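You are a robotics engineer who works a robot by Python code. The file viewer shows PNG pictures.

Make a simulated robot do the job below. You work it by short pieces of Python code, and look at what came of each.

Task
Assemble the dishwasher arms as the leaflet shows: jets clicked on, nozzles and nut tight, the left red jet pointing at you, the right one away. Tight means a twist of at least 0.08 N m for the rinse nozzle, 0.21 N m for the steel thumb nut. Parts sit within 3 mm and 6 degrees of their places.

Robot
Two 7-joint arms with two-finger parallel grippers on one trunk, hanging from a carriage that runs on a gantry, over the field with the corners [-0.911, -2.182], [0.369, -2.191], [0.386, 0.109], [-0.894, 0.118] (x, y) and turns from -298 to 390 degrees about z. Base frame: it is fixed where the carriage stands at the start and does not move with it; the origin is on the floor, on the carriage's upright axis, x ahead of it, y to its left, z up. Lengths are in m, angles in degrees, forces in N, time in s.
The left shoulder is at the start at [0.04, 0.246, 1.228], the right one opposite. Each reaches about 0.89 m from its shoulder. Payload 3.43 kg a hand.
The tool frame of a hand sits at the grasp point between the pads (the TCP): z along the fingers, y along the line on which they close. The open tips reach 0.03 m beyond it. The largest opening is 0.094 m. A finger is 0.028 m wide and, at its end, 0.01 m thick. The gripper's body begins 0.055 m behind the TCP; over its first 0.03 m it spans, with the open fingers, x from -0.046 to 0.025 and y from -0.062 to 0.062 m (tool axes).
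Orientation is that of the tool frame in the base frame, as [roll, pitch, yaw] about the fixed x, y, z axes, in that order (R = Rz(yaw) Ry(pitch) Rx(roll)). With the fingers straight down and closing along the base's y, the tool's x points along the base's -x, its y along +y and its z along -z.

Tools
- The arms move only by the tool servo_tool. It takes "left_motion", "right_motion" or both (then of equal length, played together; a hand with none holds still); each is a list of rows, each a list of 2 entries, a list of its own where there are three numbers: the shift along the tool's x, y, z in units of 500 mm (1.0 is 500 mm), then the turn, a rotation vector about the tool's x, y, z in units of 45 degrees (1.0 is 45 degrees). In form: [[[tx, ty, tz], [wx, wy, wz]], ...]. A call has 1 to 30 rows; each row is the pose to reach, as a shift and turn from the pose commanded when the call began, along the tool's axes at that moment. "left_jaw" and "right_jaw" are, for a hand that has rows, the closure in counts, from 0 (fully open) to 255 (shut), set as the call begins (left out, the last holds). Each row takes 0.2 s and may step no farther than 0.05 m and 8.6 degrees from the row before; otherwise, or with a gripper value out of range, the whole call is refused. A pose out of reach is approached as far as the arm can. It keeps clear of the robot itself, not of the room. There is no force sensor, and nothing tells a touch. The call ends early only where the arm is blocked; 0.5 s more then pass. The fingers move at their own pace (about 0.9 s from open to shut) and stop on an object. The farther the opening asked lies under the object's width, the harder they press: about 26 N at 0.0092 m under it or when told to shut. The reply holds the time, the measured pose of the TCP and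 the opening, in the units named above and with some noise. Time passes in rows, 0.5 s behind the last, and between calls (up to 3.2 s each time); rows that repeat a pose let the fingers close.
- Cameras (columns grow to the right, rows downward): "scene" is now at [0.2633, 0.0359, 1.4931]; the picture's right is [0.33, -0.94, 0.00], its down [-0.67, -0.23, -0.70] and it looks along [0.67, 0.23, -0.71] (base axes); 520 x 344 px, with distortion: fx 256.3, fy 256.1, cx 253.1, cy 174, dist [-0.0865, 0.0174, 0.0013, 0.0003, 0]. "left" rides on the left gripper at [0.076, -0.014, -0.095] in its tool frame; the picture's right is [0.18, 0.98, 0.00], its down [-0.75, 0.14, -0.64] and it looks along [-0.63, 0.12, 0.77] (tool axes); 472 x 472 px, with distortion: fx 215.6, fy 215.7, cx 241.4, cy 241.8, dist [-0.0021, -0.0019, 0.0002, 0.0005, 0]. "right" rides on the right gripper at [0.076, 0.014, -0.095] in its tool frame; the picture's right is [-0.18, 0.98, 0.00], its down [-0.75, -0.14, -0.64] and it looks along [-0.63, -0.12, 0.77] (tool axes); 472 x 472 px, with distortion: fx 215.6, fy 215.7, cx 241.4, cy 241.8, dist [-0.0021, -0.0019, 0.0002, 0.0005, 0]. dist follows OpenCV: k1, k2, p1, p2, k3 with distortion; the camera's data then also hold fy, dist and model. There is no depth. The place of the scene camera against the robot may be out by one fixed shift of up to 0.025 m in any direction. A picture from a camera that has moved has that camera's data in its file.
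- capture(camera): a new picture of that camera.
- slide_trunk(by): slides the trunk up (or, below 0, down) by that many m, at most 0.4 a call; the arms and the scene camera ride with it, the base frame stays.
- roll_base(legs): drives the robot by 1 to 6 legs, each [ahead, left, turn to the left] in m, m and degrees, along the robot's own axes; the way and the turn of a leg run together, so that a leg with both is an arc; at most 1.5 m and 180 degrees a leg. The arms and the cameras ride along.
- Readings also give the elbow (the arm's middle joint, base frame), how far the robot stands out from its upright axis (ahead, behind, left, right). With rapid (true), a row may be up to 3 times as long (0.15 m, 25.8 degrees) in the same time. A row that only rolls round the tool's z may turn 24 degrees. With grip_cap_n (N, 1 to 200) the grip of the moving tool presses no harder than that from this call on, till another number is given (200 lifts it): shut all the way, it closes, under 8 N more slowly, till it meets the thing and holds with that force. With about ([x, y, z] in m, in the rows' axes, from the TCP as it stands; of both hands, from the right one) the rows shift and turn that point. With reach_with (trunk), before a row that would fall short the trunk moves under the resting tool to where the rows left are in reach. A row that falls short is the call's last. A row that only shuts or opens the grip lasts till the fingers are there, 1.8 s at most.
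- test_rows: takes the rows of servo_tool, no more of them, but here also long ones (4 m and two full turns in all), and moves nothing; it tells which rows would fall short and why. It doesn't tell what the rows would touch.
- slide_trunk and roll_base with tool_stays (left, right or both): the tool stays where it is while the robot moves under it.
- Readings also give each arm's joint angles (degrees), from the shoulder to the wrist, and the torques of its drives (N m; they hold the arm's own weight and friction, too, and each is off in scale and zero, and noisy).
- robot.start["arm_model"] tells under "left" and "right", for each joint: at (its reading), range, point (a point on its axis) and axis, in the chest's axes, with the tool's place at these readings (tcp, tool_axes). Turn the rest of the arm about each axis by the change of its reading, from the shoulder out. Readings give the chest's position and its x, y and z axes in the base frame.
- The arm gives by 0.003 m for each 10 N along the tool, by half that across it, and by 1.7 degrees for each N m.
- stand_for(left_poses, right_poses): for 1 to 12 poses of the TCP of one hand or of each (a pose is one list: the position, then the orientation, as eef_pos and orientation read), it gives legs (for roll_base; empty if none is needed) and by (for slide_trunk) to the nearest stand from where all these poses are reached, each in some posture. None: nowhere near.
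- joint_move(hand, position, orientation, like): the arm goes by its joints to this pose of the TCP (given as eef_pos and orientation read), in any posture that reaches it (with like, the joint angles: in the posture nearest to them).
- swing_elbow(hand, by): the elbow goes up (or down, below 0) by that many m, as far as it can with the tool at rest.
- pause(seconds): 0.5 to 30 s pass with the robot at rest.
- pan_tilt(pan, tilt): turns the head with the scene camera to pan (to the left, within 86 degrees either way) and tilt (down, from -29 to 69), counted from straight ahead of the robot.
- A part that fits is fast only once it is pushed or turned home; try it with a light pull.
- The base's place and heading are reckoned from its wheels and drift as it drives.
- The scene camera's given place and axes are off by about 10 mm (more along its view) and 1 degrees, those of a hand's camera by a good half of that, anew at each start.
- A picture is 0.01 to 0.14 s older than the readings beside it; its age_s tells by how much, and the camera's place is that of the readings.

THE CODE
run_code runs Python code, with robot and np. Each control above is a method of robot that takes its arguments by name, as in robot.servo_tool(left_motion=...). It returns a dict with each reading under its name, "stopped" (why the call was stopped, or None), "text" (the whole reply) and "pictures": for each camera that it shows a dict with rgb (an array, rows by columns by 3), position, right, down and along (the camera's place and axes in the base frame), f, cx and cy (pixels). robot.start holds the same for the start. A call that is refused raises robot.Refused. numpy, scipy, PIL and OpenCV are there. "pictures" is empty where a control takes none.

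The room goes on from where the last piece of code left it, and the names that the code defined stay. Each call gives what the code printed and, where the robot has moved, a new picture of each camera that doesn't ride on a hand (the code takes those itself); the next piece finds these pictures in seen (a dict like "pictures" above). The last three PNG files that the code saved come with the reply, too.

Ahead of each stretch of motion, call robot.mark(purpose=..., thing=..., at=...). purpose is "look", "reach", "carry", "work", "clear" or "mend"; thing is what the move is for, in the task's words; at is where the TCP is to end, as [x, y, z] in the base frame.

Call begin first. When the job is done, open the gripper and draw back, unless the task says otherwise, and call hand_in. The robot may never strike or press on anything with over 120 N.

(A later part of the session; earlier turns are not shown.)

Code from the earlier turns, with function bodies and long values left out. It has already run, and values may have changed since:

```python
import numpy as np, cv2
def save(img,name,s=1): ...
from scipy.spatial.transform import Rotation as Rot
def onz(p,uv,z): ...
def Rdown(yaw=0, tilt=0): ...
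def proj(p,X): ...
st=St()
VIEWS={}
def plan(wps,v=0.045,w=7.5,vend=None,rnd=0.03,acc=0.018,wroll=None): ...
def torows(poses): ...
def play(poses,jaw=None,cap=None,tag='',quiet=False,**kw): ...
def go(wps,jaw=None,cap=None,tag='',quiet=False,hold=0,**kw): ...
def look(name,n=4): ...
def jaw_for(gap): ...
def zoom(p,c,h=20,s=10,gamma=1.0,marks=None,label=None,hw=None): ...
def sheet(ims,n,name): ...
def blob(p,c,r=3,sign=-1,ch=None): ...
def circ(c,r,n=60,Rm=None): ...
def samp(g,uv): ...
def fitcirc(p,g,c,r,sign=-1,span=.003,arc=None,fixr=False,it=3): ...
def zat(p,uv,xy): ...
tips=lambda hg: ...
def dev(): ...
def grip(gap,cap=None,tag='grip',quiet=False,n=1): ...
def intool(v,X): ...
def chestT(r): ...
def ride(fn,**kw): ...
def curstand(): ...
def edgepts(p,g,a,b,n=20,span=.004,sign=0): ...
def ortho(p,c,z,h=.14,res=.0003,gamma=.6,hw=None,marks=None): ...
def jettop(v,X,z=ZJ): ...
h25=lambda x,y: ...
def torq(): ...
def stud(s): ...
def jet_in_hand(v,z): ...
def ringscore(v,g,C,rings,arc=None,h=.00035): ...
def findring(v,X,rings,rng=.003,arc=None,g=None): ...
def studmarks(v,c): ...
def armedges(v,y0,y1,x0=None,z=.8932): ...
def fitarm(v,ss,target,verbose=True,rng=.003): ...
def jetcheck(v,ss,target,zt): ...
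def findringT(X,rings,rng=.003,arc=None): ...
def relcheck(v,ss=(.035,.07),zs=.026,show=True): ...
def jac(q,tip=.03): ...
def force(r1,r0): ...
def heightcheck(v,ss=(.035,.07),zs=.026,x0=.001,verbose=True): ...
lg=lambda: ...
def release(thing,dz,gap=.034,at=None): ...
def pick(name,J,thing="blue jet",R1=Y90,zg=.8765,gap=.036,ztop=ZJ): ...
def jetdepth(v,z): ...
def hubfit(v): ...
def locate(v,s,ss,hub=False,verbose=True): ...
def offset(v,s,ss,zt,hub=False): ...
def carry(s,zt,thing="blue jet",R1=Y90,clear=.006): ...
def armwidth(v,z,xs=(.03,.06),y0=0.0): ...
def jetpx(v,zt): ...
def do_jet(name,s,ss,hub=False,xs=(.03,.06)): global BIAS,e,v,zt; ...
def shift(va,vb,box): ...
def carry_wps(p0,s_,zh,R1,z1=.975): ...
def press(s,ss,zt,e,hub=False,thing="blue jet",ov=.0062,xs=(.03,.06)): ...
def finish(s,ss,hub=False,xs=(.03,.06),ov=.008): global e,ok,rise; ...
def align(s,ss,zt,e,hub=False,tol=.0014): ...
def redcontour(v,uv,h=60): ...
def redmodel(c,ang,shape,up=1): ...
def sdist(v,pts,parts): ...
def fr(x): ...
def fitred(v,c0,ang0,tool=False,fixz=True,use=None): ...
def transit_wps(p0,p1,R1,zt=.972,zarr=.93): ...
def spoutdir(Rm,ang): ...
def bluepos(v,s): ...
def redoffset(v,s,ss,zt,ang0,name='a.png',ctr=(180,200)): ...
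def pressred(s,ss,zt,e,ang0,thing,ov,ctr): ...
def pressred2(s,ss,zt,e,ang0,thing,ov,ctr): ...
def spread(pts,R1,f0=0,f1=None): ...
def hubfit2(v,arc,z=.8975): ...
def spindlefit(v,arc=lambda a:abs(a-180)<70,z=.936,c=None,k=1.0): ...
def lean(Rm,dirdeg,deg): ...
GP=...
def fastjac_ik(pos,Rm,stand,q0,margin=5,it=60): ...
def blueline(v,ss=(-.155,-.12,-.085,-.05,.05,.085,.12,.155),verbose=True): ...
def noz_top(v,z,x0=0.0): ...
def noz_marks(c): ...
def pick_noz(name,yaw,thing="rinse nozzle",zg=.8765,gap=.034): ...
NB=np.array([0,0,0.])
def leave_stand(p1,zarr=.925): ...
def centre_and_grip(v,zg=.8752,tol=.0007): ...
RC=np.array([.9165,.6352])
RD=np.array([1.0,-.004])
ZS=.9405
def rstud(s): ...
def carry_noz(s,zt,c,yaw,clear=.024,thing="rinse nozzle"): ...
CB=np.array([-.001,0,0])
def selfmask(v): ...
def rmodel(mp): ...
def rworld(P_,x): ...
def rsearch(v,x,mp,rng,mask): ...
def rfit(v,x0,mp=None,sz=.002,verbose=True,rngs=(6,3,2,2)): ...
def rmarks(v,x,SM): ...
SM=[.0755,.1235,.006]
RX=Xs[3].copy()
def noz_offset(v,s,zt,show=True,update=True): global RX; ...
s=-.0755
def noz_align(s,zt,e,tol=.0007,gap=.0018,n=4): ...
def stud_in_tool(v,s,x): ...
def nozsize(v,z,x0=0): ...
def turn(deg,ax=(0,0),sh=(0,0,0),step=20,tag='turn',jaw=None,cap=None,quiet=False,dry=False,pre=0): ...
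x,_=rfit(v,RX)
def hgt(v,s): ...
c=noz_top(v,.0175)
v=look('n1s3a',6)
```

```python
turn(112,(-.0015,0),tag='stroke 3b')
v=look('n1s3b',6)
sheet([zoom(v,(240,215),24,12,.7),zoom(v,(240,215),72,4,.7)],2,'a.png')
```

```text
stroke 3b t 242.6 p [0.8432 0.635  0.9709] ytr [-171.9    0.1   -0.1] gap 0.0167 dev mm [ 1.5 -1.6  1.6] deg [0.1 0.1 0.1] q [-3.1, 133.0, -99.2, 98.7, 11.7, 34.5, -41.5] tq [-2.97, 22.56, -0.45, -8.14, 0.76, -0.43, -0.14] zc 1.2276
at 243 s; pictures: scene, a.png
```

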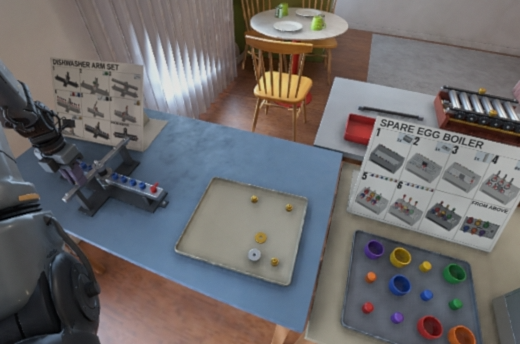

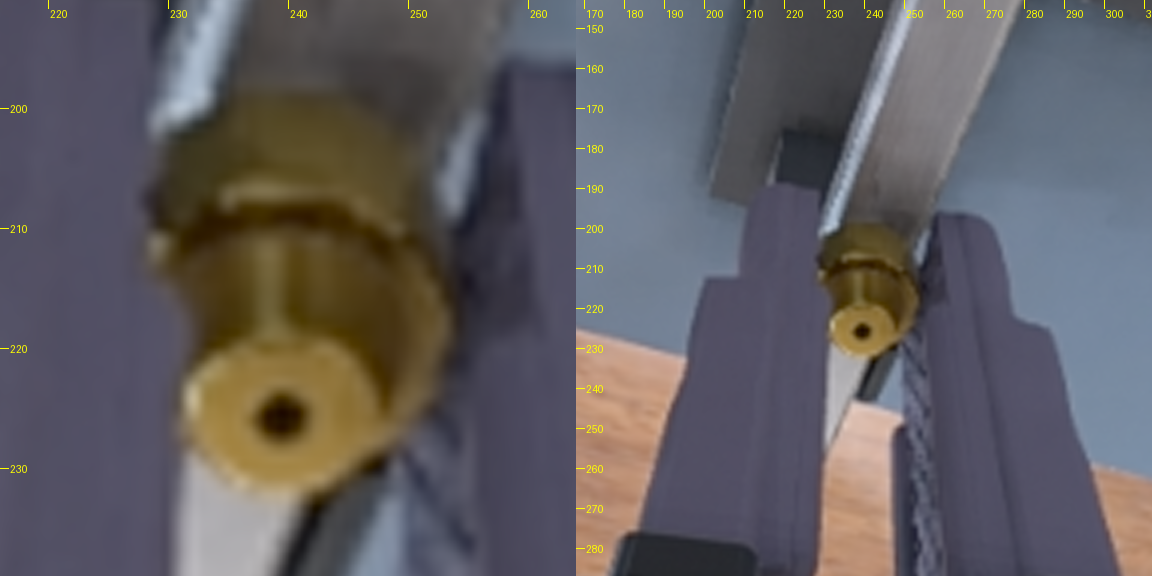

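```python
turn(113,(-.0015,0),tag='stroke 3c')
v=look('n1s3c',6);hgt(v,s)
sheet([zoom(v,(240,215),24,12,.7),zoom(v,(240,215),72,4,.7)],2,'a.png')
```

```text
stroke 3c t 244.3 p [0.8411 0.6332 0.9696] ytr [75.3  0.4  0.2] gap 0.0167 dev mm [ 1.2 -1.7  0.3] deg [0.4 0.1 0.3] q [-27.1, 129.7, -99.8, 97.3, 39.9, 29.0, -139.9] tq [-0.15, 20.81, -4.13, -6.35, 0.86, -0.05, -0.2] zc 1.2276 
  rinse arm [ 0.9171  0.6356  0.9354 -0.2769] n [37, 53, 12] med res px 0.2
  stud in tool [-0.0026  0.0001  0.0282] orifice [-0.0027  0.0002  0.0175] height over stud top mm 10.86
at 244 s; pictures: scene, a.png
```

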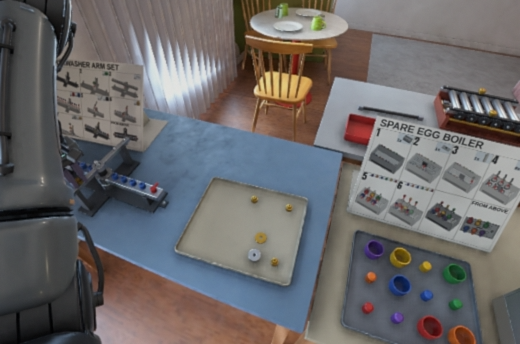

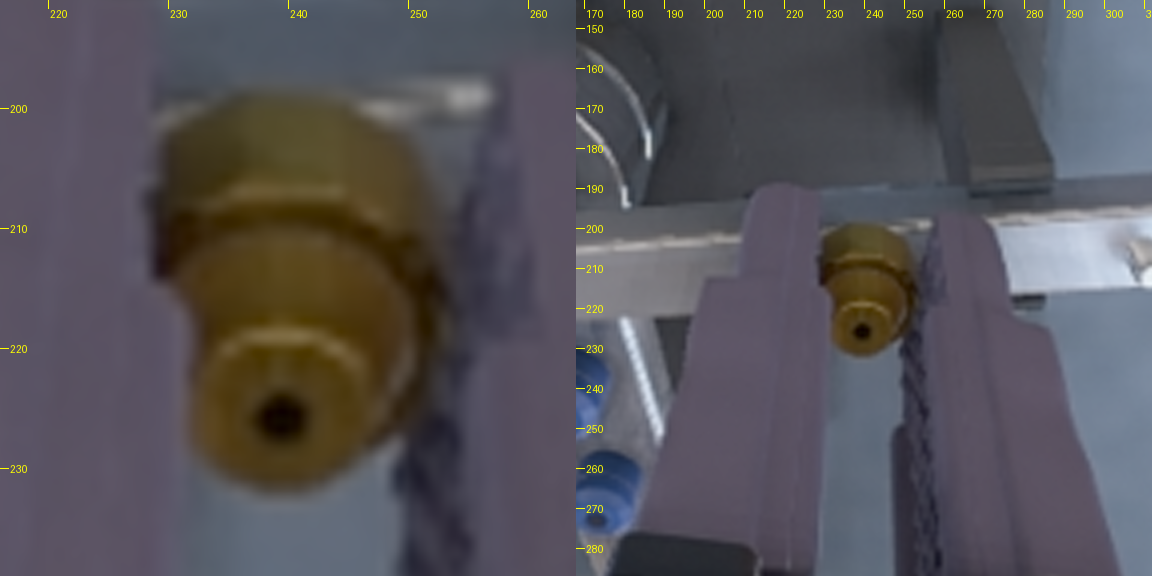

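```python
def tq(n=12):
    T=np.array([robot.capture(camera='left')['left_joint torques'] for _ in range(n)]);return T.mean(0).round(3),T.std(0).round(3)
r=robot.capture(camera='left');print([k for k in r])
print(tq());print(st.r["left joints allow a turn about the tool's z of"])
```

```text
['stopped', 'text', 'taken', 'pictures']
Traceback (most recent call last):
  File "code118", line 4, in <module>
    print(tq());print(st.r["left joints allow a turn about the tool's z of"])
          ~~^^
  File "code118", line 2, in tq
    T=np.array([robot.capture(camera='left')['left_joint torques'] for _ in range(n)]);return T.mean(0).round(3),T.std(0).round(3)
                ~~~~~~~~~~~~~~~~~~~~~~~~~~~~^^^^^^^^^^^^^^^^^^^^^^
KeyError: 'left_joint torques'
at 244 s; pictures: none, as the robot has not moved
```

```python
print(st.r["left joints allow a turn about the tool's z of"])
print(turn(25,(-.0015,0),dry=True,step=13))
turn(25,(-.0015,0),tag='stroke 3d',step=13)
v=look('n1s3d',6);hgt(v,s)
sheet([zoom(v,(240,215),24,12,.7),zoom(v,(240,215),72,4,.7)],2,'a.png')
```

```text
[40.0, -360.0]
every row is in reach
stroke 3d t 245.1 p [0.8399 0.6328 0.9695] ytr [50.7  0.2  0.3] gap 0.017 dev mm [ 0.6 -2.4  0.2] deg [0.3 0.1 0.7] q [-32.0, 128.8, -99.8, 96.7, 45.4, 27.5, -162.0] tq [-0.65, 20.37, -4.62, -5.07, 0.59, 0.22, -0.4] zc 1.2276 
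  rinse arm [ 0.9172  0.6337  0.9353 -1.4165] n [27, 45, 12] med res px 0.15
  stud in tool [-0.0032  0.0002  0.0282] orifice [-0.0031  0.0002  0.0175] height over stud top mm 10.55
at 245 s; pictures: scene, a.png
```

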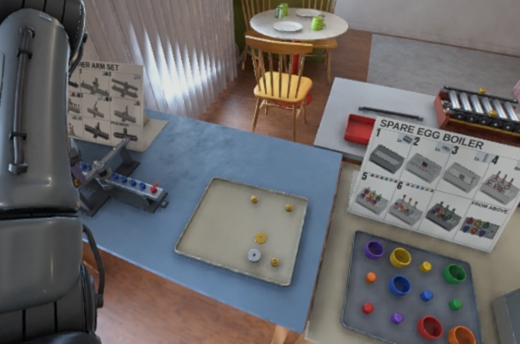

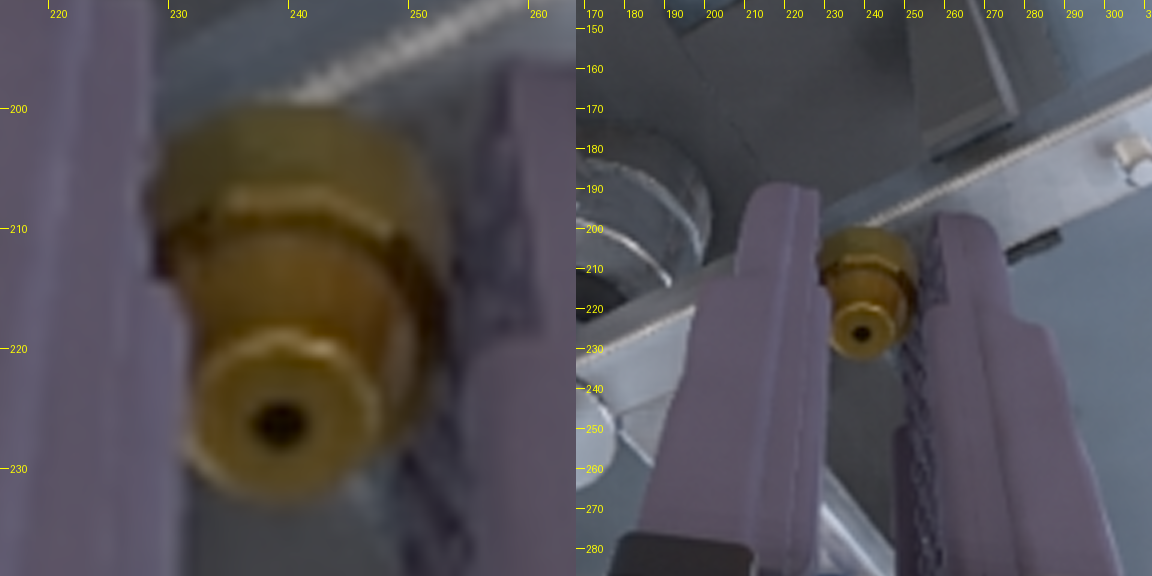

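```python
ZO=.8587;NH=.0176
def spready(pts,y0,y1,f0=0,f1=None):
    P_=np.array([st.P]+[np.array(p,float) for p in pts]);s_=np.r_[0,np.cumsum(np.linalg.norm(np.diff(P_,axis=0),axis=1))]
    f1=len(pts) if f1 is None else f1;t=np.clip((s_-s_[f0])/(s_[f1]-s_[f0]),0,1)
    assert np.abs(np.diff(t)*(y1-y0)).max()<175
    return [(P_[i],Rdown(y0+t[i]*(y1-y0))) for i in range(1,len(P_))]
def cyaw(near):
    y=np.degrees(np.arctan2(-st.R[1,0],-st.R[0,0]));return y+360*round((near-y)/360)
def tst(ps):
    idx=np.unique(np.linspace(0,len(ps)-1,min(30,len(ps))).round().astype(int))
    res=robot.test_rows(left_motion=torows([ps[i] for i in idx]))['text'];print(len(ps),'rows:',res);return 'every row' in res
def leave_to(J,yaw1,y0,zarr=.897,gap=.034,thing_from="rinse nozzle",thing="rinse nozzle",zg=.8748,zup=1.008,dry=False):
    p0=st.P.copy()
    pts=[[p0[0],p0[1],zup],[p0[0]*.8+J[0]*.2,.54,zup],[p0[0]*.35+J[0]*.65,.38,.975],[J[0],J[1]+.006,zarr+.022],[J[0],J[1],zarr]]
    w=spready(pts,cyaw(y0),yaw1,0,4)
    ps=plan(w,rnd=.02,acc=.018,vend=.005,w=8.3)
    ok=tst(ps)
    if dry or not ok:return ps
    robot.mark(purpose="clear",thing=thing_from,at=[float(p0[0]),float(p0[1]),zup])
    grip(gap,tag='open',quiet=True)
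    robot.mark(purpose="reach",thing=thing,at=[float(J[0]),float(J[1]),zg])
    play(ps,tag='to tray')
print(GP,NB,cyaw(-309))
ps=leave_to(GP['g1'],-120,-309,dry=True)
print(np.array([np.r_[p,np.degrees(np.arctan2(-R_[1,0],-R_[0,0]))] for p,R_ in ps]).round(3))
```

```text
{'g1': array([0.85493485, 0.06291161, 0.8605    ]), 'g2': array([0.9019, 0.2152, 0.8597]), 'g3': array([1.01762416, 0.16751055, 0.8605    ]), 'g4': array([1.02319858, 0.06156717, 0.8605    ])} [0. 0. 0.] -309.99999999999994
25 rows: left hand would fall short: row 7, 8, 9, 10, 11, 12, 13, 14, 15, 16, 17, 18, 19, 20, 21, 22, 23, 24, 25 (row 7: joint 1, 2 at its end (1 is at the shoulder); short by 0.004 m and 1.0 degrees; another posture of the arm reaches the last pose; with reach_with the robot looks for a place from which the rows are in reach)
[[   0.839    0.635    0.983   54.373]
 [   0.839    0.633    1.005   61.899]
 [   0.84     0.609    1.008   70.199]
 [   0.841    0.582    1.008   78.499]
 [   0.842    0.555    1.008   86.799]
 [   0.843    0.529    1.006   95.099]
 [   0.844    0.502    1.     103.399]
 [   0.845    0.476    0.995  111.699]
 [   0.846    0.45     0.989  119.999]
 [   0.848    0.424    0.984  128.299]
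 [   0.849    0.397    0.979  136.598]
 [   0.85     0.371    0.973  144.898]
 [   0.85     0.345    0.969  153.198]
 [   0.851    0.318    0.964  161.498]
 [   0.851    0.292    0.959  169.798]
 [   0.851    0.266    0.954  178.098]
 [   0.852    0.239    0.95  -173.602]
 [   0.852    0.213    0.945 -165.302]
 [   0.853    0.187    0.94  -157.002]
 [   0.853    0.16     0.935 -148.703]
 [   0.854    0.134    0.931 -140.403]
 [   0.854    0.107    0.926 -132.103]
 [   0.855    0.081    0.921 -123.929]
 [   0.855    0.067    0.909 -120.   ]
 [   0.855    0.063    0.897 -120.   ]]
at 245 s; pictures: scene
```

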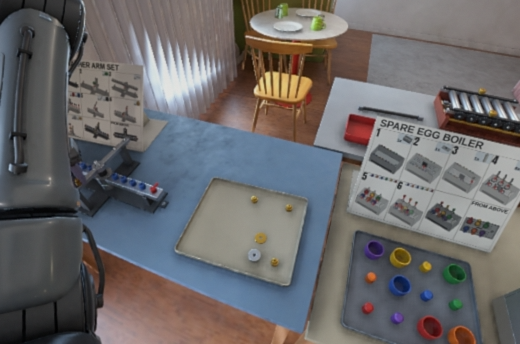

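```python
am=robot.start['arm_model']['left'];print(am if not isinstance(am,dict) else [(k,(v if k not in('joints',) else [j['range'] for j in v])) for k,v in am.items()])
def yawpath(pts,yaws):
    return [(np.array(p,float),Rdown(y)) for p,y in zip(pts,yaws)]
p0=st.P.copy();J=GP['g1']
for xm,ys in [(.85,[-295,-230,-170,-120]),(.85,[-290,-200,-140,-120]),(.9,[-295,-240,-170,-120]),(.85,[-280,-170,-110,-90]),(.88,[-290,-200,-140,-120])]:
    pts=[[p0[0],p0[1],1.004],[p0[0]*.6+xm*.4,.54,1.0],[xm,.38,.965],[J[0],J[1]+.006,.919],[J[0],J[1],.897]]
    print(xm,ys,end=' ');tst(plan(yawpath(pts,ys+[ys[-1]]),rnd=.02,acc=.018,vend=.005,w=8.3))
```

```text
[('at', [-29.49, 143.19, 24.36, 87.5, -73.34, 44.92, 119.97]), ('range', [[-66.0, 170.0], [-23.0, 147.0], [-147.0, 147.0], [2.0, 144.0], [-84.0, 84.0], [-115.0, 115.0], [-172.0, 172.0]]), ('point', [[0.04, 0.1732, 0.0], [0.04, 0.2462, 0.0], [0.0801, 0.3071, 0.0709], [0.2021, 0.4389, 0.2288], [0.4767, 0.372, 0.1935], [0.5043, 0.4198, 0.1382], [0.5043, 0.4199, 0.0832]]), ('axis', [[0.0, -1.0, 0.0], [0.8705, 0.0, -0.4922], [-0.3941, -0.5992, -0.6969], [0.0903, 0.7293, -0.6782], [-0.3539, -0.613, -0.7064], [-0.8659, 0.5001, -0.0002], [-0.0004, -0.0003, 1.0]]), ('slides', [False, False, False, False, False, False, False]), ('tcp', [0.5044, 0.4199, -0.0518]), ('tool_axes', [[-1.0, 0.0006, -0.0004], [0.0006, 1.0, 0.0003], [0.0004, 0.0003, -1.0]])]
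0.85 [-295, -230, -170, -120] 26 rows: left hand would fall short: row 24, 25, 26 (row 24: joint 2, 7 at its end (1 is at the shoulder); short by 0.013 m and 114.0 degrees; another posture of the arm reaches the last pose; with reach_with the robot looks for a place from which the rows are in reach)
0.85 [-290, -200, -140, -120] 30 rows: left hand would fall short: row 25, 26, 27, 28, 29, 30 (row 25: joint 2, 7 at its end (1 is at the shoulder); short by 0.017 m and 142.0 degrees; another posture of the arm reaches the last pose; with reach_with the robot looks for a place from which the rows are in reach)
0.9 [-295, -240, -170, -120] 27 rows: left hand would fall short: row 24, 25, 26, 27 (row 24: joint 2, 7 at its end (1 is at the shoulder); short by 0.014 m and 127.0 degrees; another posture of the arm reaches the last pose; with reach_with the robot looks for a place from which the rows are in reach)
0.85 [-280, -170, -110, -90] 34 rows: left hand would fall short: row 20, 21, 22, 23, 24, 25, 26, 27, 28, 29, 30 (row 20: joint 2, 7 at its end (1 is at the shoulder); short by 0.022 m and 176.0 degrees; another posture of the arm reaches the last pose; with reach_with the robot looks for a place from which the rows are in reach)
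0.88 [-290, -200, -140, -120] 30 rows: left hand would fall short: row 25, 26, 27, 28, 29, 30 (row 25: joint 2, 7 at its end (1 is at the shoulder); short by 0.017 m and 142.0 degrees; another posture of the arm reaches the last pose; with reach_with the robot looks for a place from which the rows are in reach)
at 245 s; pictures: scene
```

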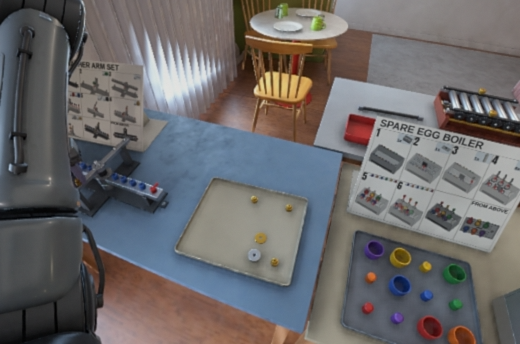

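```python
def torows(poses):
    out=[];prev=np.zeros(3)
    for p,Rm in poses:
        w=np.degrees(Rot.from_matrix(st.R.T@Rm).as_rotvec());a=np.linalg.norm(w)
        if a>1e-6:
            u=w/a;w=min((u*(a+360*k) for k in(-1,0,1)),key=lambda c:np.linalg.norm(c-prev))
        prev=w;out.append([list(map(float,st.R.T@(p-st.P)/0.5)),list(map(float,w/45))])
    return out
for xm,ys in [(.85,[-295,-230,-170,-120]),(.87,[-295,-245,-185,-120]),(.9,[-295,-250,-195,-120]),(.9,[-295,-255,-205,-135])]:
    pts=[[p0[0],p0[1],1.004],[p0[0]*.6+xm*.4,.54,1.0],[xm,.38,.965],[J[0],J[1]+.006,.919],[J[0],J[1],.897]]
    print(xm,ys,end=' ');ps=plan(yawpath(pts,ys+[ys[-1]]),rnd=.02,acc=.018,vend=.005,w=8.3);tst(ps+[(np.r_[J[:2],.874],ps[-1][1])])
```

```text
0.85 [-295, -230, -170, -120] 27 rows: every row is in reach
0.87 [-295, -245, -185, -120] 26 rows: every row is in reach
0.9 [-295, -250, -195, -120] 26 rows: every row is in reach
0.9 [-295, -255, -205, -135] 25 rows: every row is in reach
at 245 s; pictures: scene
```

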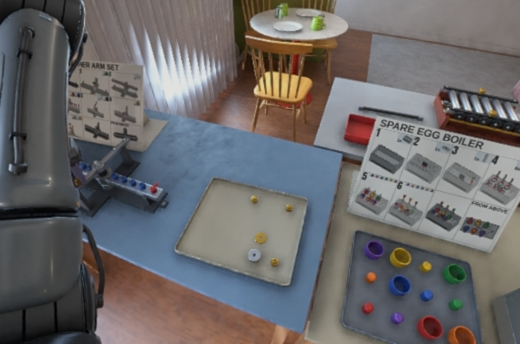

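```python
def to_tray(J,ys,xm=.87,zarr=.897,gap=.034,thing_from="rinse nozzle",thing="rinse nozzle",zg=.8748,zup=1.004,dry=False,pts=None,open_gap=None):
    p0=st.P.copy()
    pts=pts or [[p0[0],p0[1],zup],[p0[0]*.6+xm*.4,.54,1.0],[xm,.38,.965],[J[0],J[1]+.006,zarr+.022],[J[0],J[1],zarr]]
    ps=plan(yawpath(pts,ys+[ys[-1]]),rnd=.02,acc=.018,vend=.005,w=8.3)
    ok=tst(ps+[(np.r_[J[:2],zg],ps[-1][1])])
    if dry or not ok:return ps
    robot.mark(purpose="clear",thing=thing_from,at=[float(p0[0]),float(p0[1]),zup])
    grip(open_gap or gap,tag='open',quiet=True)
    robot.mark(purpose="reach",thing=thing,at=[float(J[0]),float(J[1]),zg])
    play(ps,tag='to tray',jaw=jaw_for(gap) if open_gap else None)
to_tray(GP['g1'],[-295,-235,-175,-120])
v=look('g1hov',5);zt=v['tcp'][2]-ZO
uv=proj(v,np.r_[GP['g1'][:2],ZO]);print(uv,zt)
sheet([zoom(v,(240,200),80,4,.8,[(uv,'red')],hw=170)],1,'a.png')
```

```text
27 rows: every row is in reach
to tray t 251.7 p [0.8579 0.0597 0.8979] ytr [-119.9   -0.1    0. ] gap 0.0338 dev mm [ 3.  -3.2  0.9] deg [ 0.1 -0.   0.1] q [-50.4, 135.3, 21.9, 126.6, -44.9, 2.1, 76.1] tq [12.35, 6.5, 5.28, -1.71, 0.15, -0.18, -0.15] zc 1.2298 
[234.22700239 201.77626136] 0.03920000000000001
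at 252 s; pictures: scene, a.png
```

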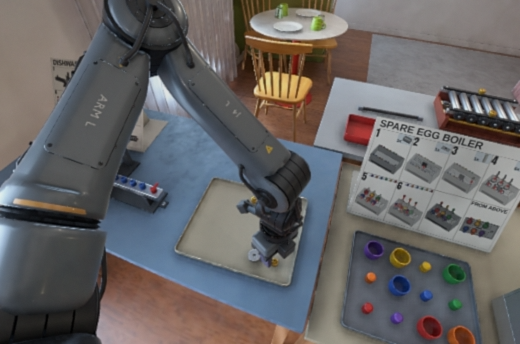

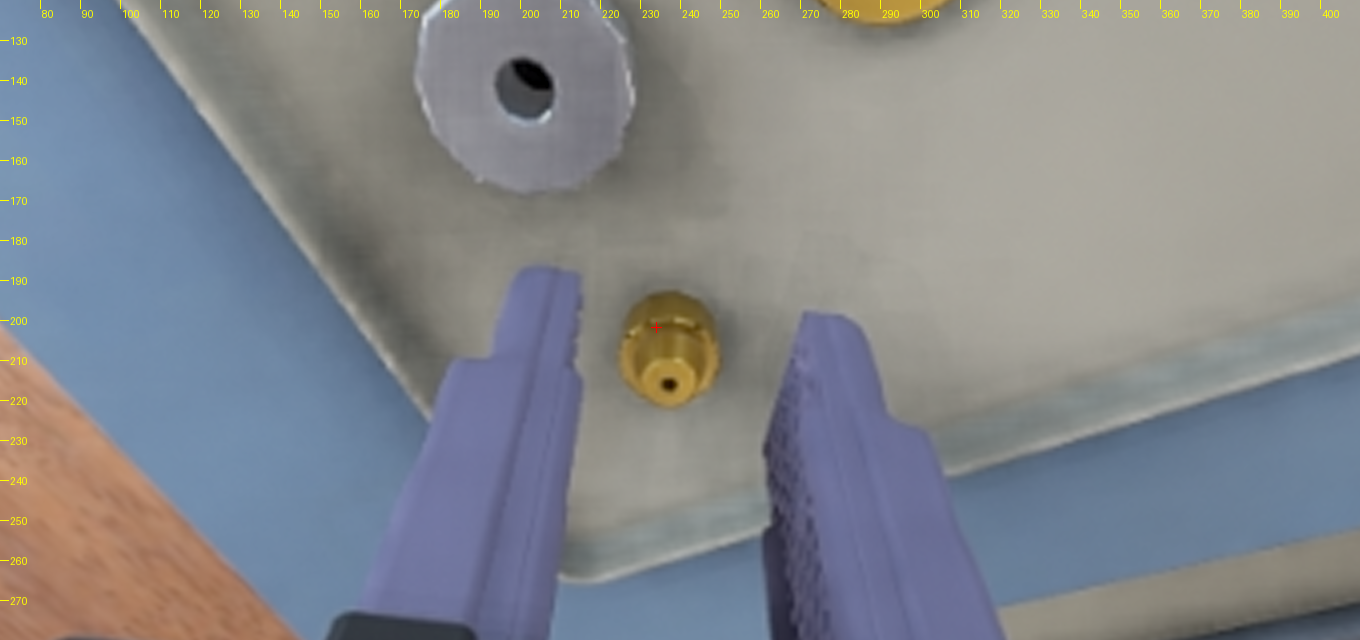

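```python
v=VIEWS['g1hov'];uv=blob(v,np.array([237.,216]),3.2,-1,0);print(uv,onz(v,uv,ZO),intool(v,onz(v,uv,ZO)))
print([ (k,np.round(VIEWS[k]['tcp'],3)) for k in list(VIEWS)[-32:] if 'tcp' in VIEWS[k]])
ims=[]
for k in ['g2at','nozgrip']:
    if k in VIEWS:
        w=VIEWS[k];a=proj(w,onz(v,uv,ZO));b=proj(w,np.r_[GP['g1'][:2],ZO]);print(k,a,b)
        ims.append(zoom(w,b,40,6,.8,[(a,'red'),(b,'cyan')]))
ims.append(zoom(v,(237,208),20,12,.8))
sheet(ims,3,'a.png');save(v['rgb'],'b.png',2)
```

```text
[237.18311865 216.02018422] [0.85283978 0.0513509  0.8587    ] [-0.00982867 -0.00022477  0.03918291]
[('sp2', array([0.917, 0.633, 1.003])), ('sp3', array([0.917, 0.633, 0.966])), ('sp4', array([0.916, 0.633, 0.939])), ('sp5', array([0.918, 0.632, 1.02 ])), ('sh1', array([1.234, 0.457, 0.946])), ('sh2', array([1.247, 0.456, 0.872])), ('sh3', array([1.244, 0.456, 0.996])), ('sh4', array([0.92 , 0.634, 1.014])), ('sh5', array([0.916, 0.635, 0.976])), ('sh6', array([0.917, 0.634, 0.963])), ('sh7', array([0.918, 0.634, 0.956])), ('sh8', array([0.915, 0.636, 1.015])), ('g2at', array([0.905, 0.213, 0.877])), ('nozc', array([0.901, 0.216, 0.876])), ('nozgrip', array([0.901, 0.216, 0.876])), ('nh-0.0755', array([0.838, 0.631, 0.999])), ('n1low', array([0.843, 0.638, 0.98 ])), ('nal-0.0755', array([0.841, 0.634, 0.977])), ('n1t', array([0.84 , 0.635, 0.972])), ('n1seat', array([0.84 , 0.635, 0.972])), ('n1t120', array([0.84 , 0.636, 0.972])), ('n1t340', array([0.84 , 0.634, 0.971])), ('n1b1', array([0.84 , 0.634, 0.972])), ('n1s2a', array([0.84 , 0.636, 0.973])), ('n1s2b', array([0.842, 0.636, 0.971])), ('n1s2c', array([0.841, 0.634, 0.972])), ('n1b2', array([0.842, 0.634, 0.971])), ('n1s3a', array([0.841, 0.636, 0.972])), ('n1s3b', array([0.843, 0.635, 0.971])), ('n1s3c', array([0.841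, 0.633, 0.97 ])), ('n1s3d', array([0.84 , 0.633, 0.97 ])), ('g1hov', array([0.858, 0.06 , 0.898]))]
g2at [-74.54739318 174.87012628] [-52.44003736 175.59112976]
nozgrip [-73.40448402 184.69561383] [-51.5996695  185.40648028]
at 252 s; pictures: a.png, b.png
```

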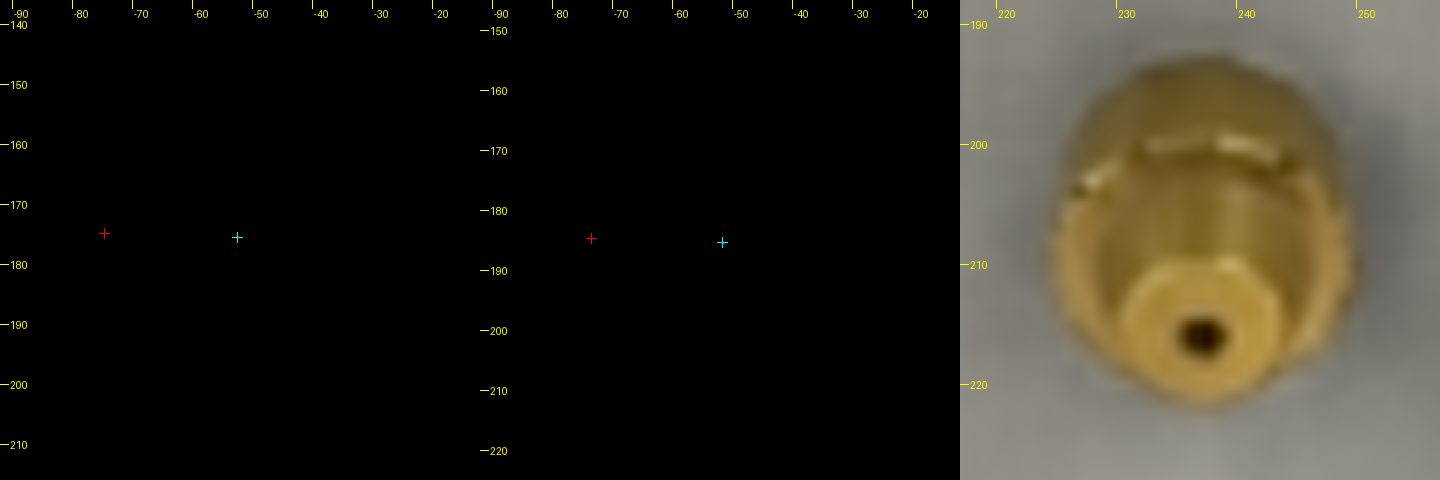

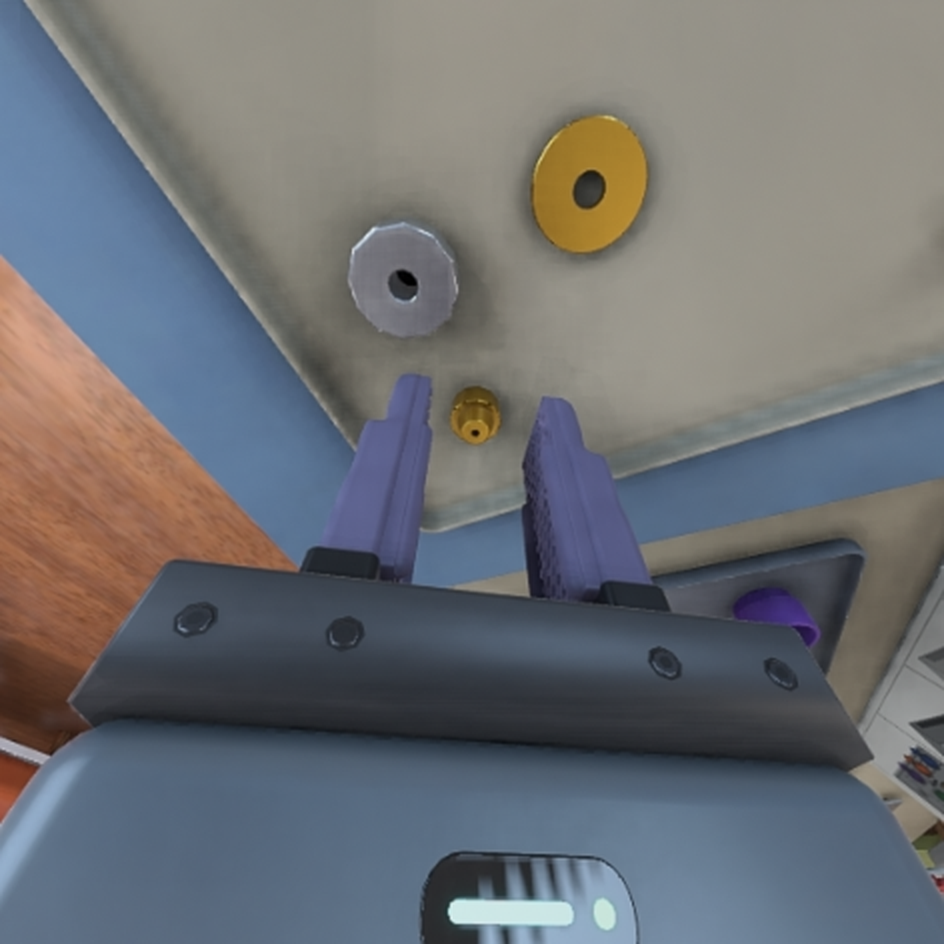

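```python
v=VIEWS['g1hov']
print('washer',onz(v,np.array([294.7,94.5]),.8457),'nut',onz(v,np.array([201.4,142.5]),.8564))
def descend_noz(v,uv,zg=.8748,gain=.9):
    uv=blob(v,blob(v,np.array(uv,float),5,-1,0),3.2,-1,0);X=onz(v,uv,ZO);e=X-v['tcp'];print('nozzle',X.round(4),'e',e.round(4))
    tgt=st.P+[e[0]*gain,e[1]*gain,zg-v['tcp'][2]]
    robot.mark(purpose="reach",thing="rinse nozzle",at=[float(X[0]),float(X[1]),zg])
    go([(tgt+[0,0,.011],st.R),(tgt,st.R)],tag='down',v=.012,acc=.008,vend=.003,rnd=.006)
    v=look('nozat',5);zt=v['tcp'][2]-ZO;c=noz_top(v,zt);print('in tool',c.round(4));return v,c
v,c=descend_noz(v,(237,216))
sheet([zoom(v,(240,200),80,4,.8,None,hw=170)],1,'a.png')
```

```text
washer [0.90754732 0.10782596 0.8457    ] nut [0.85021432 0.10462365 0.8564    ]
nozzle [0.8528 0.0514 0.8587] e [-0.0051 -0.0083 -0.0392]
down t 252.7 p [0.8548 0.0541 0.8755] ytr [-120.   -0.    0.] gap 0.0338 dev mm [ 4.4 -1.3  1.6] deg [-0. -0. -0.] q [-55.3, 137.1, 22.9, 124.7, -42.7, -0.2, 76.7] tq [12.29, 5.72, 5.02, -1.43, 0.11, -0.17, -0.1] zc 1.2299 
in tool [-0.0024 -0.0014  0.0168]
at 253 s; pictures: scene, a.png
```

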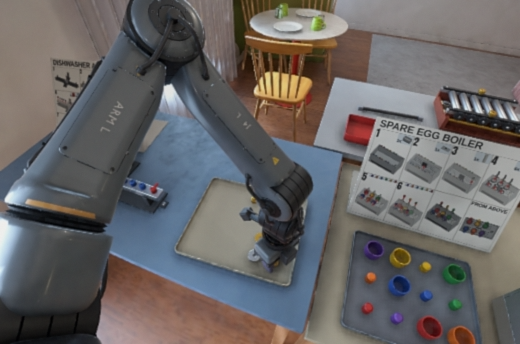

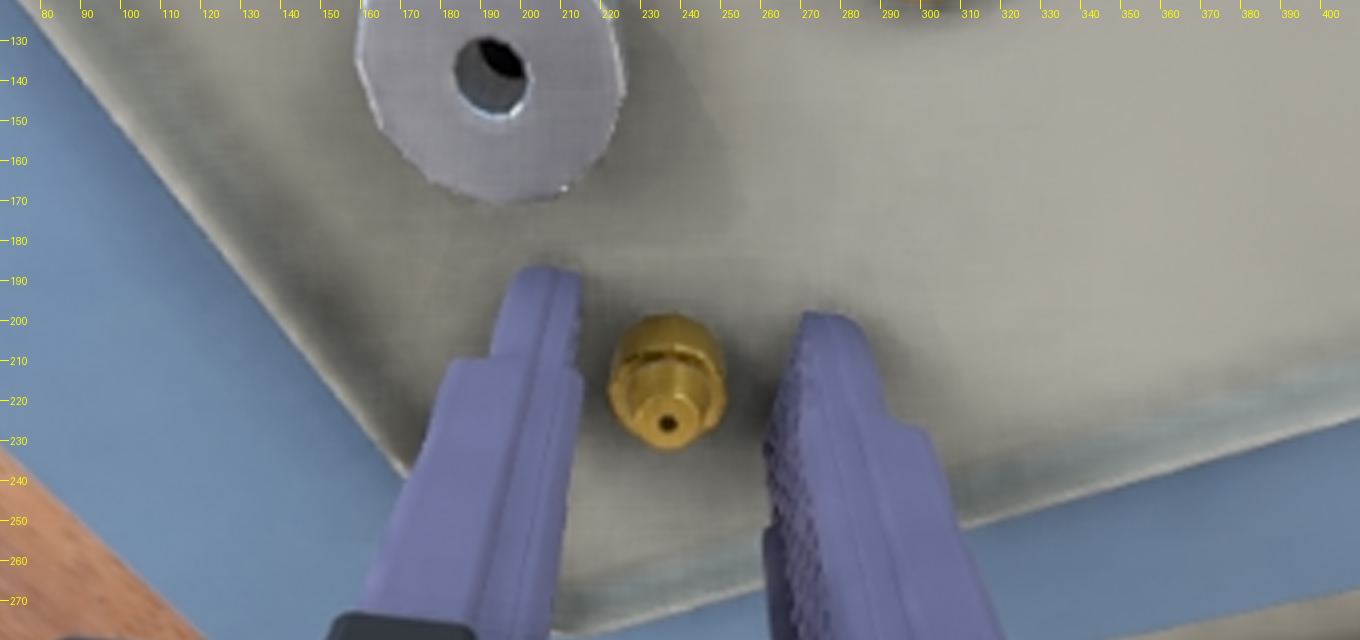

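```python
grip(0.0)
v=look('n2grip',5);zt=v['tcp'][2]-ZO;c=noz_top(v,zt);print('held',c.round(4),zt)
print(RC,RD,ZS,CB,RX)
for k,(tag,P_,R_,r_) in enumerate(st.log):
    if tag in('hover',) and k>len(st.log)-40:print(tag,P_,r_['left_eef_pos'])
s=-.1235
def to_stud(s,zt,c,ys,clear=.02,xm=None,dry=False,bias=(0,0,0),pts=None):
    Rp=Rdown(ys[-1]);t_=rstud(s)-Rp@[c[0],c[1],0]+bias;zh=ZS+clear+NH+zt;p0=st.P;xm=xm or p0[0]*.6+t_[0]*.4
    pts=pts or [[p0[0],p0[1]+.004,.92],[xm,.36,.98],[t_[0]*.8+xm*.2,t_[1]-.07,zh+.012],[t_[0],t_[1]-.003,zh+.008],[t_[0],t_[1],zh]]
    ps=plan(yawpath(pts,ys+[ys[-1]]),rnd=.02,acc=.018,vend=.004,w=8.3)
    ok=tst(ps+[(np.r_[t_[:2],zh-clear-.008],Rp)])
    if dry or not ok:return ps
    robot.mark(purpose="carry",thing="rinse nozzle",at=[float(t_[0]),float(t_[1]),float(ZS+NH+zt-.004)])
    play(ps,tag='hover');return look(f'nh{s}',6)
for ys in([-110,-20,50,72],[-110,-30,45,72],[-110,-20,50,80]):to_stud(s,zt,c,ys,dry=True)
```

```text
grip t 253.9 p [0.8548 0.0541 0.8755] ytr [-120.   -0.    0.] gap 0.0176 dev mm [ 4.4 -1.3  1.6] deg [-0. -0. -0.] q [-55.3, 137.1, 22.9, 124.7, -42.7, -0.2, 76.7] tq [12.26, 6.08, 4.86, -1.72, 0.02, -0.07, -0.12] zc 1.2298 
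held [-0.0029  0.0003  0.0168] 0.016799999999999926
[0.9165 0.6352] [ 1.    -0.004] 0.9405 [-0.001  0.     0.   ] [ 0.91647097  0.63597678  0.93474751 -0.57044452]
hover [0.83959585 0.63492947 0.9989    ] [0.8383, 0.6311, 0.9988]
26 rows: every row is in reach
26 rows: every row is in reach
27 rows: every row is in reach
at 254 s; pictures: scene
```

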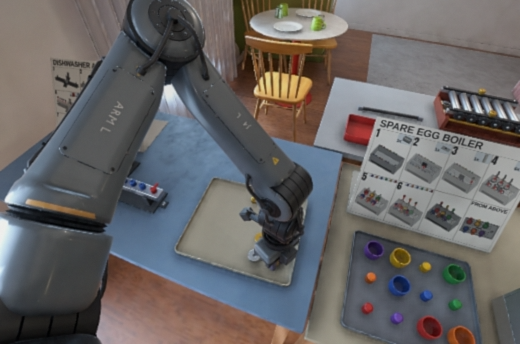

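```python
g=v
v=to_stud(s,zt,c,[-110,-25,50,80],bias=(.001,.003,0))
e,im=noz_offset(v,s,zt,update=False);print(st.r["left joints allow a turn about the tool's z of"])
sheet([im],1,'a.png');sheet([zoom(g,(240,215),24,12,.7),zoom(v,(240,215),24,12,.7)],2,'b.png')
```

```text
27 rows: every row is in reach
hover t 259.5 p [0.7945 0.6342 0.9955] ytr [80.2 -0.1 -0.1] gap 0.0176 dev mm [ 0.7 -1.6  0.6] deg [-0.1 -0.1  0.2] q [54.7, 144.4, -93.1, 101.0, -59.7, 22.9, 172.4] tq [-9.83, 12.25, 6.72, -5.24, 0.16, -0.02, -0.13] zc 1.2301 
  rinse arm [ 0.9177  0.6365  0.9352 -0.7232] n [38, 58, 3] med res px 0.2
  stud [0.7942 0.638  0.9412] in hand [-0.0028  0.0003  0.0168] err [ -0.55   1.11 -19.86]
[360.0, 0.0]
at 260 s; pictures: scene, a.png, b.png
```

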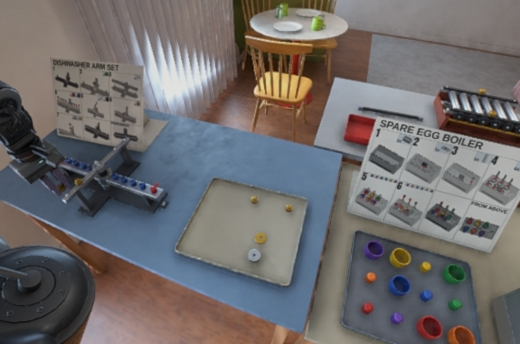

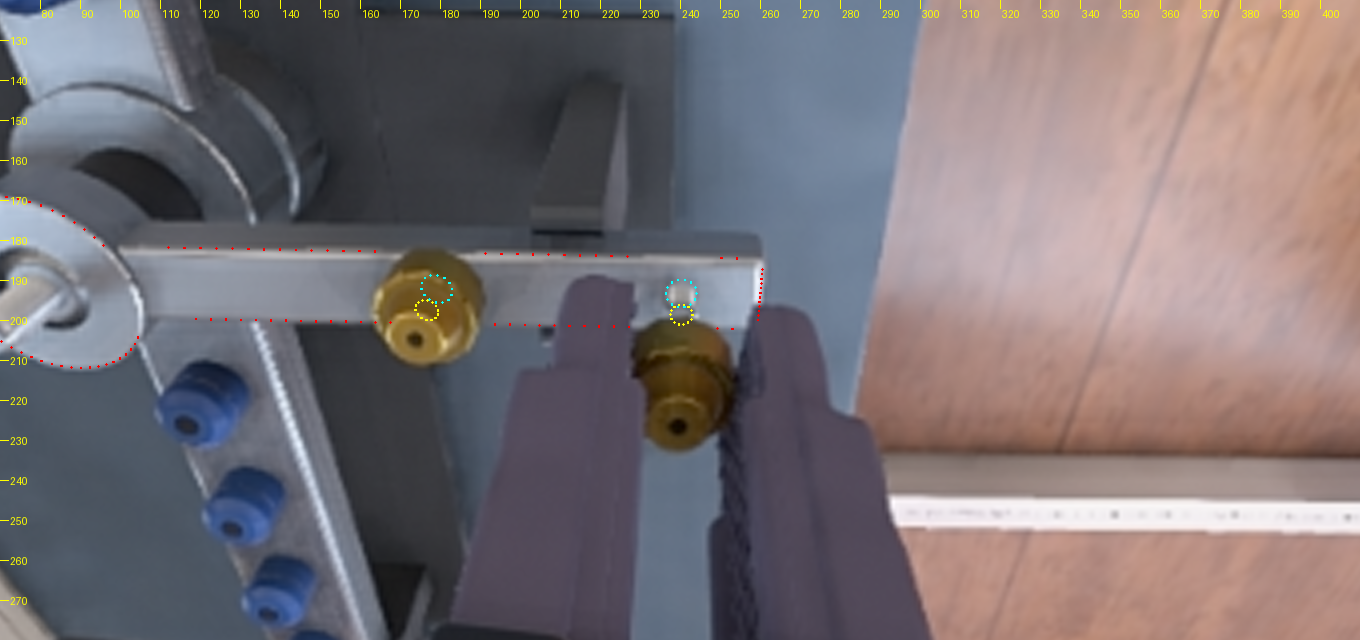

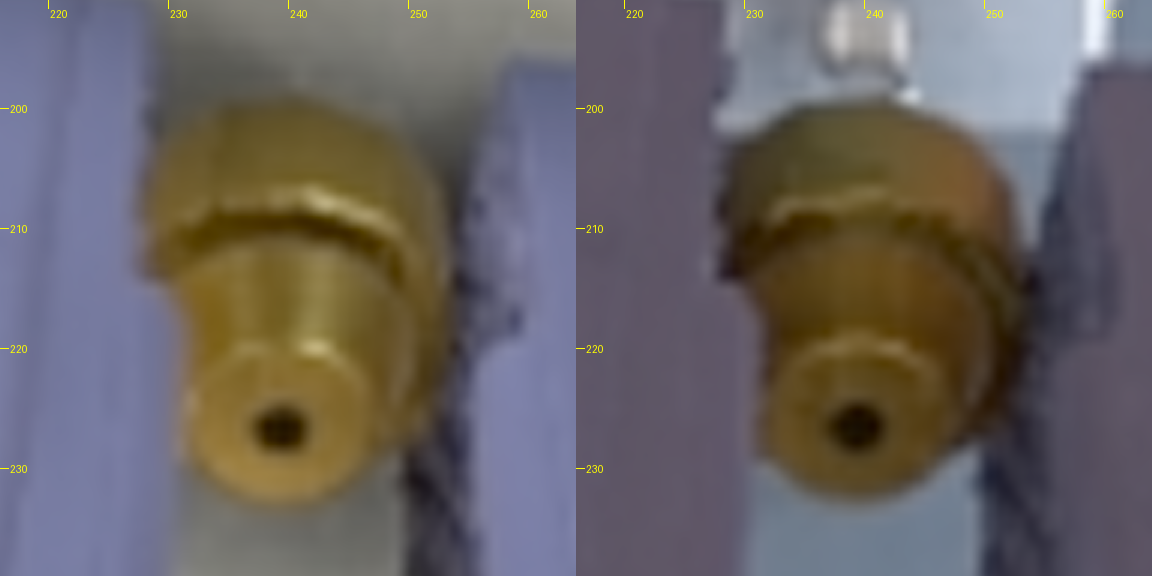

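```python
go([(st.P+[e[0]*.8,e[1]*.8,e[2]+.002],Rdown(78))],tag='lower',v=.01,acc=.008,vend=.003)
v=look('n2low',6);e,im=noz_offset(v,s,zt,update=False)
sheet([im],1,'a.png')
```

```text
lower t 260.4 p [0.7941 0.6355 0.9781] ytr [78.3 -0.   0.1] gap 0.0176 dev mm [ 0.8 -1.2  1.1] deg [0.  0.1 0.3] q [55.7, 142.9, -95.5, 100.4, -58.1, 21.6, 170.7] tq [-9.43, 12.1, 6.41, -5.03, 0.15, -0.13, -0.14] zc 1.2301 
  rinse arm [ 0.9164  0.6366  0.9352 -0.8602] n [39, 48, 0] med res px 0.15
  stud [0.7929 0.6384 0.9412] in hand [-0.0028  0.0003  0.0168] err [-1.45  0.12 -2.47]
at 260 s; pictures: scene, a.png
```

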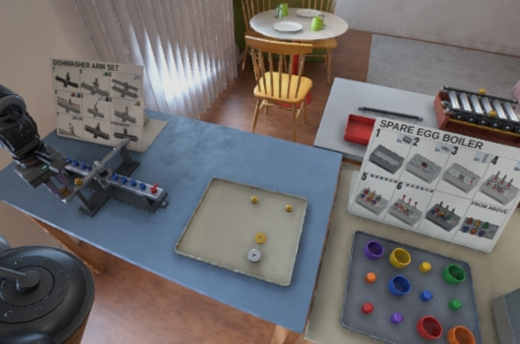

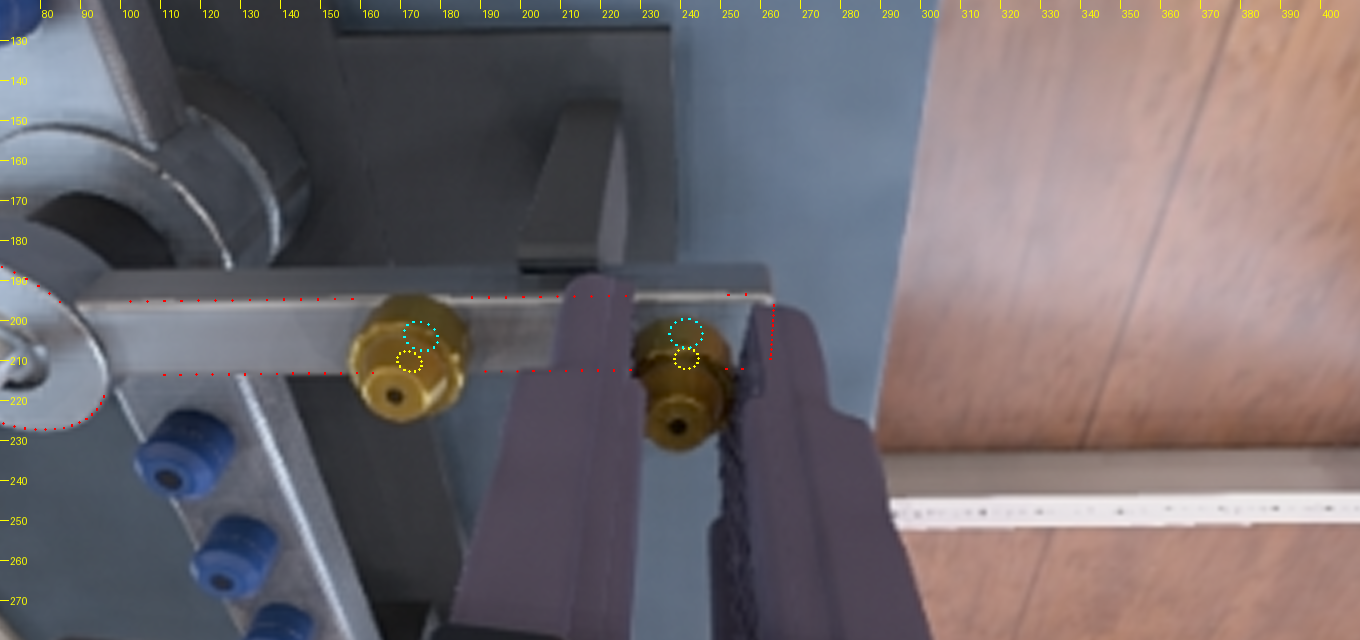

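```python
vh=VIEWS[f'nh{s}'];vl=VIEWS['n2low']
ZN=.9352+.0166
for w,uv in((vh,(173.7,204.7)),(vl,(168.7,218.8))):
    u=blob(w,np.array(uv),3,-1,0);X=onz(w,u,ZN);print(u,X.round(4),(X-w['tcp']).round(4))
sheet([zoom(vh,(243,196),16,18,.9,rmarks(vh,rfit(vh,RX)[0],SM),hw=22)],1,'a.png')
for uv in[(239.3,198.3),(239.8,198.3)]:print(onz(vh,np.array(uv),.9412))
print(vl['tcp']+vl['Rt']@[c[0],c[1],zt+NH])
```

```text
[173.76859789 204.83671856] [0.842  0.6376 0.9518] [ 0.0475  0.0034 -0.0437]
[168.57961268 219.00604938] [0.8409 0.6378 0.9518] [ 0.0468  0.0023 -0.0263]
  rinse arm [ 0.9177  0.6365  0.9352 -0.7232] n [38, 58, 3] med res px 0.2
[0.79501266 0.63770527 0.9412    ]
[0.79463422 0.63770214 0.9412    ]
[0.79436704 0.63841053 0.94370052]
at 260 s; pictures: a.png
```

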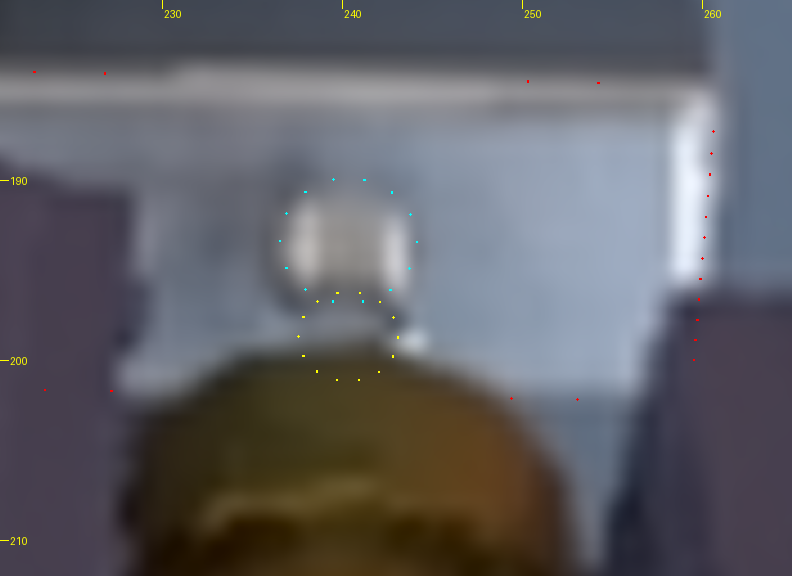

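```python
r0=lg();p=st.P.copy()
go([(p+[-.0012,-.0001,-.0012],st.R),(p+[-.0012,-.0001,-.0072],st.R)],tag='seat',v=.003,acc=.004,vend=.002,rnd=0)
print(force(lg(),r0))
v=look('n2seat',6);hgt(v,s);x,_=rfit(v,RX)
u=blob(v,np.array(proj(v,[.8409,.6378,ZN])),4,-1,0);print(onz(v,u,ZN))
sheet([zoom(v,(240,200),80,4,.8,rmarks(v,x,SM),hw=170)],1,'a.png')
```

```text
seat t 261.3 p [0.7924 0.6346 0.9707] ytr [78.4 -0.1 -0. ] gap 0.0176 dev mm [ 0.3 -2.   0.9] deg [-0.1  0.   0.4] q [56.3, 142.7, -96.6, 100.3, -57.6, 21.1, 170.6] tq [-9.13, 10.65, 5.65, -4.6, 0.15, -0.26, -0.07] zc 1.2302 
[ 0.1  0.4 -4. ]
  rinse arm [ 0.9157  0.6354  0.9349 -0.7292] n [39, 42, 0] med res px 0.22
  stud in tool [-0.0023  0.0007  0.0298] orifice [-0.0033  0.0004  0.0175] height over stud top mm 13.69
  rinse arm [ 0.9157  0.6354  0.9349 -0.7292] n [39, 42, 0] med res px 0.22
[0.83997184 0.636145   0.9518    ]
at 261 s; pictures: scene, a.png
```

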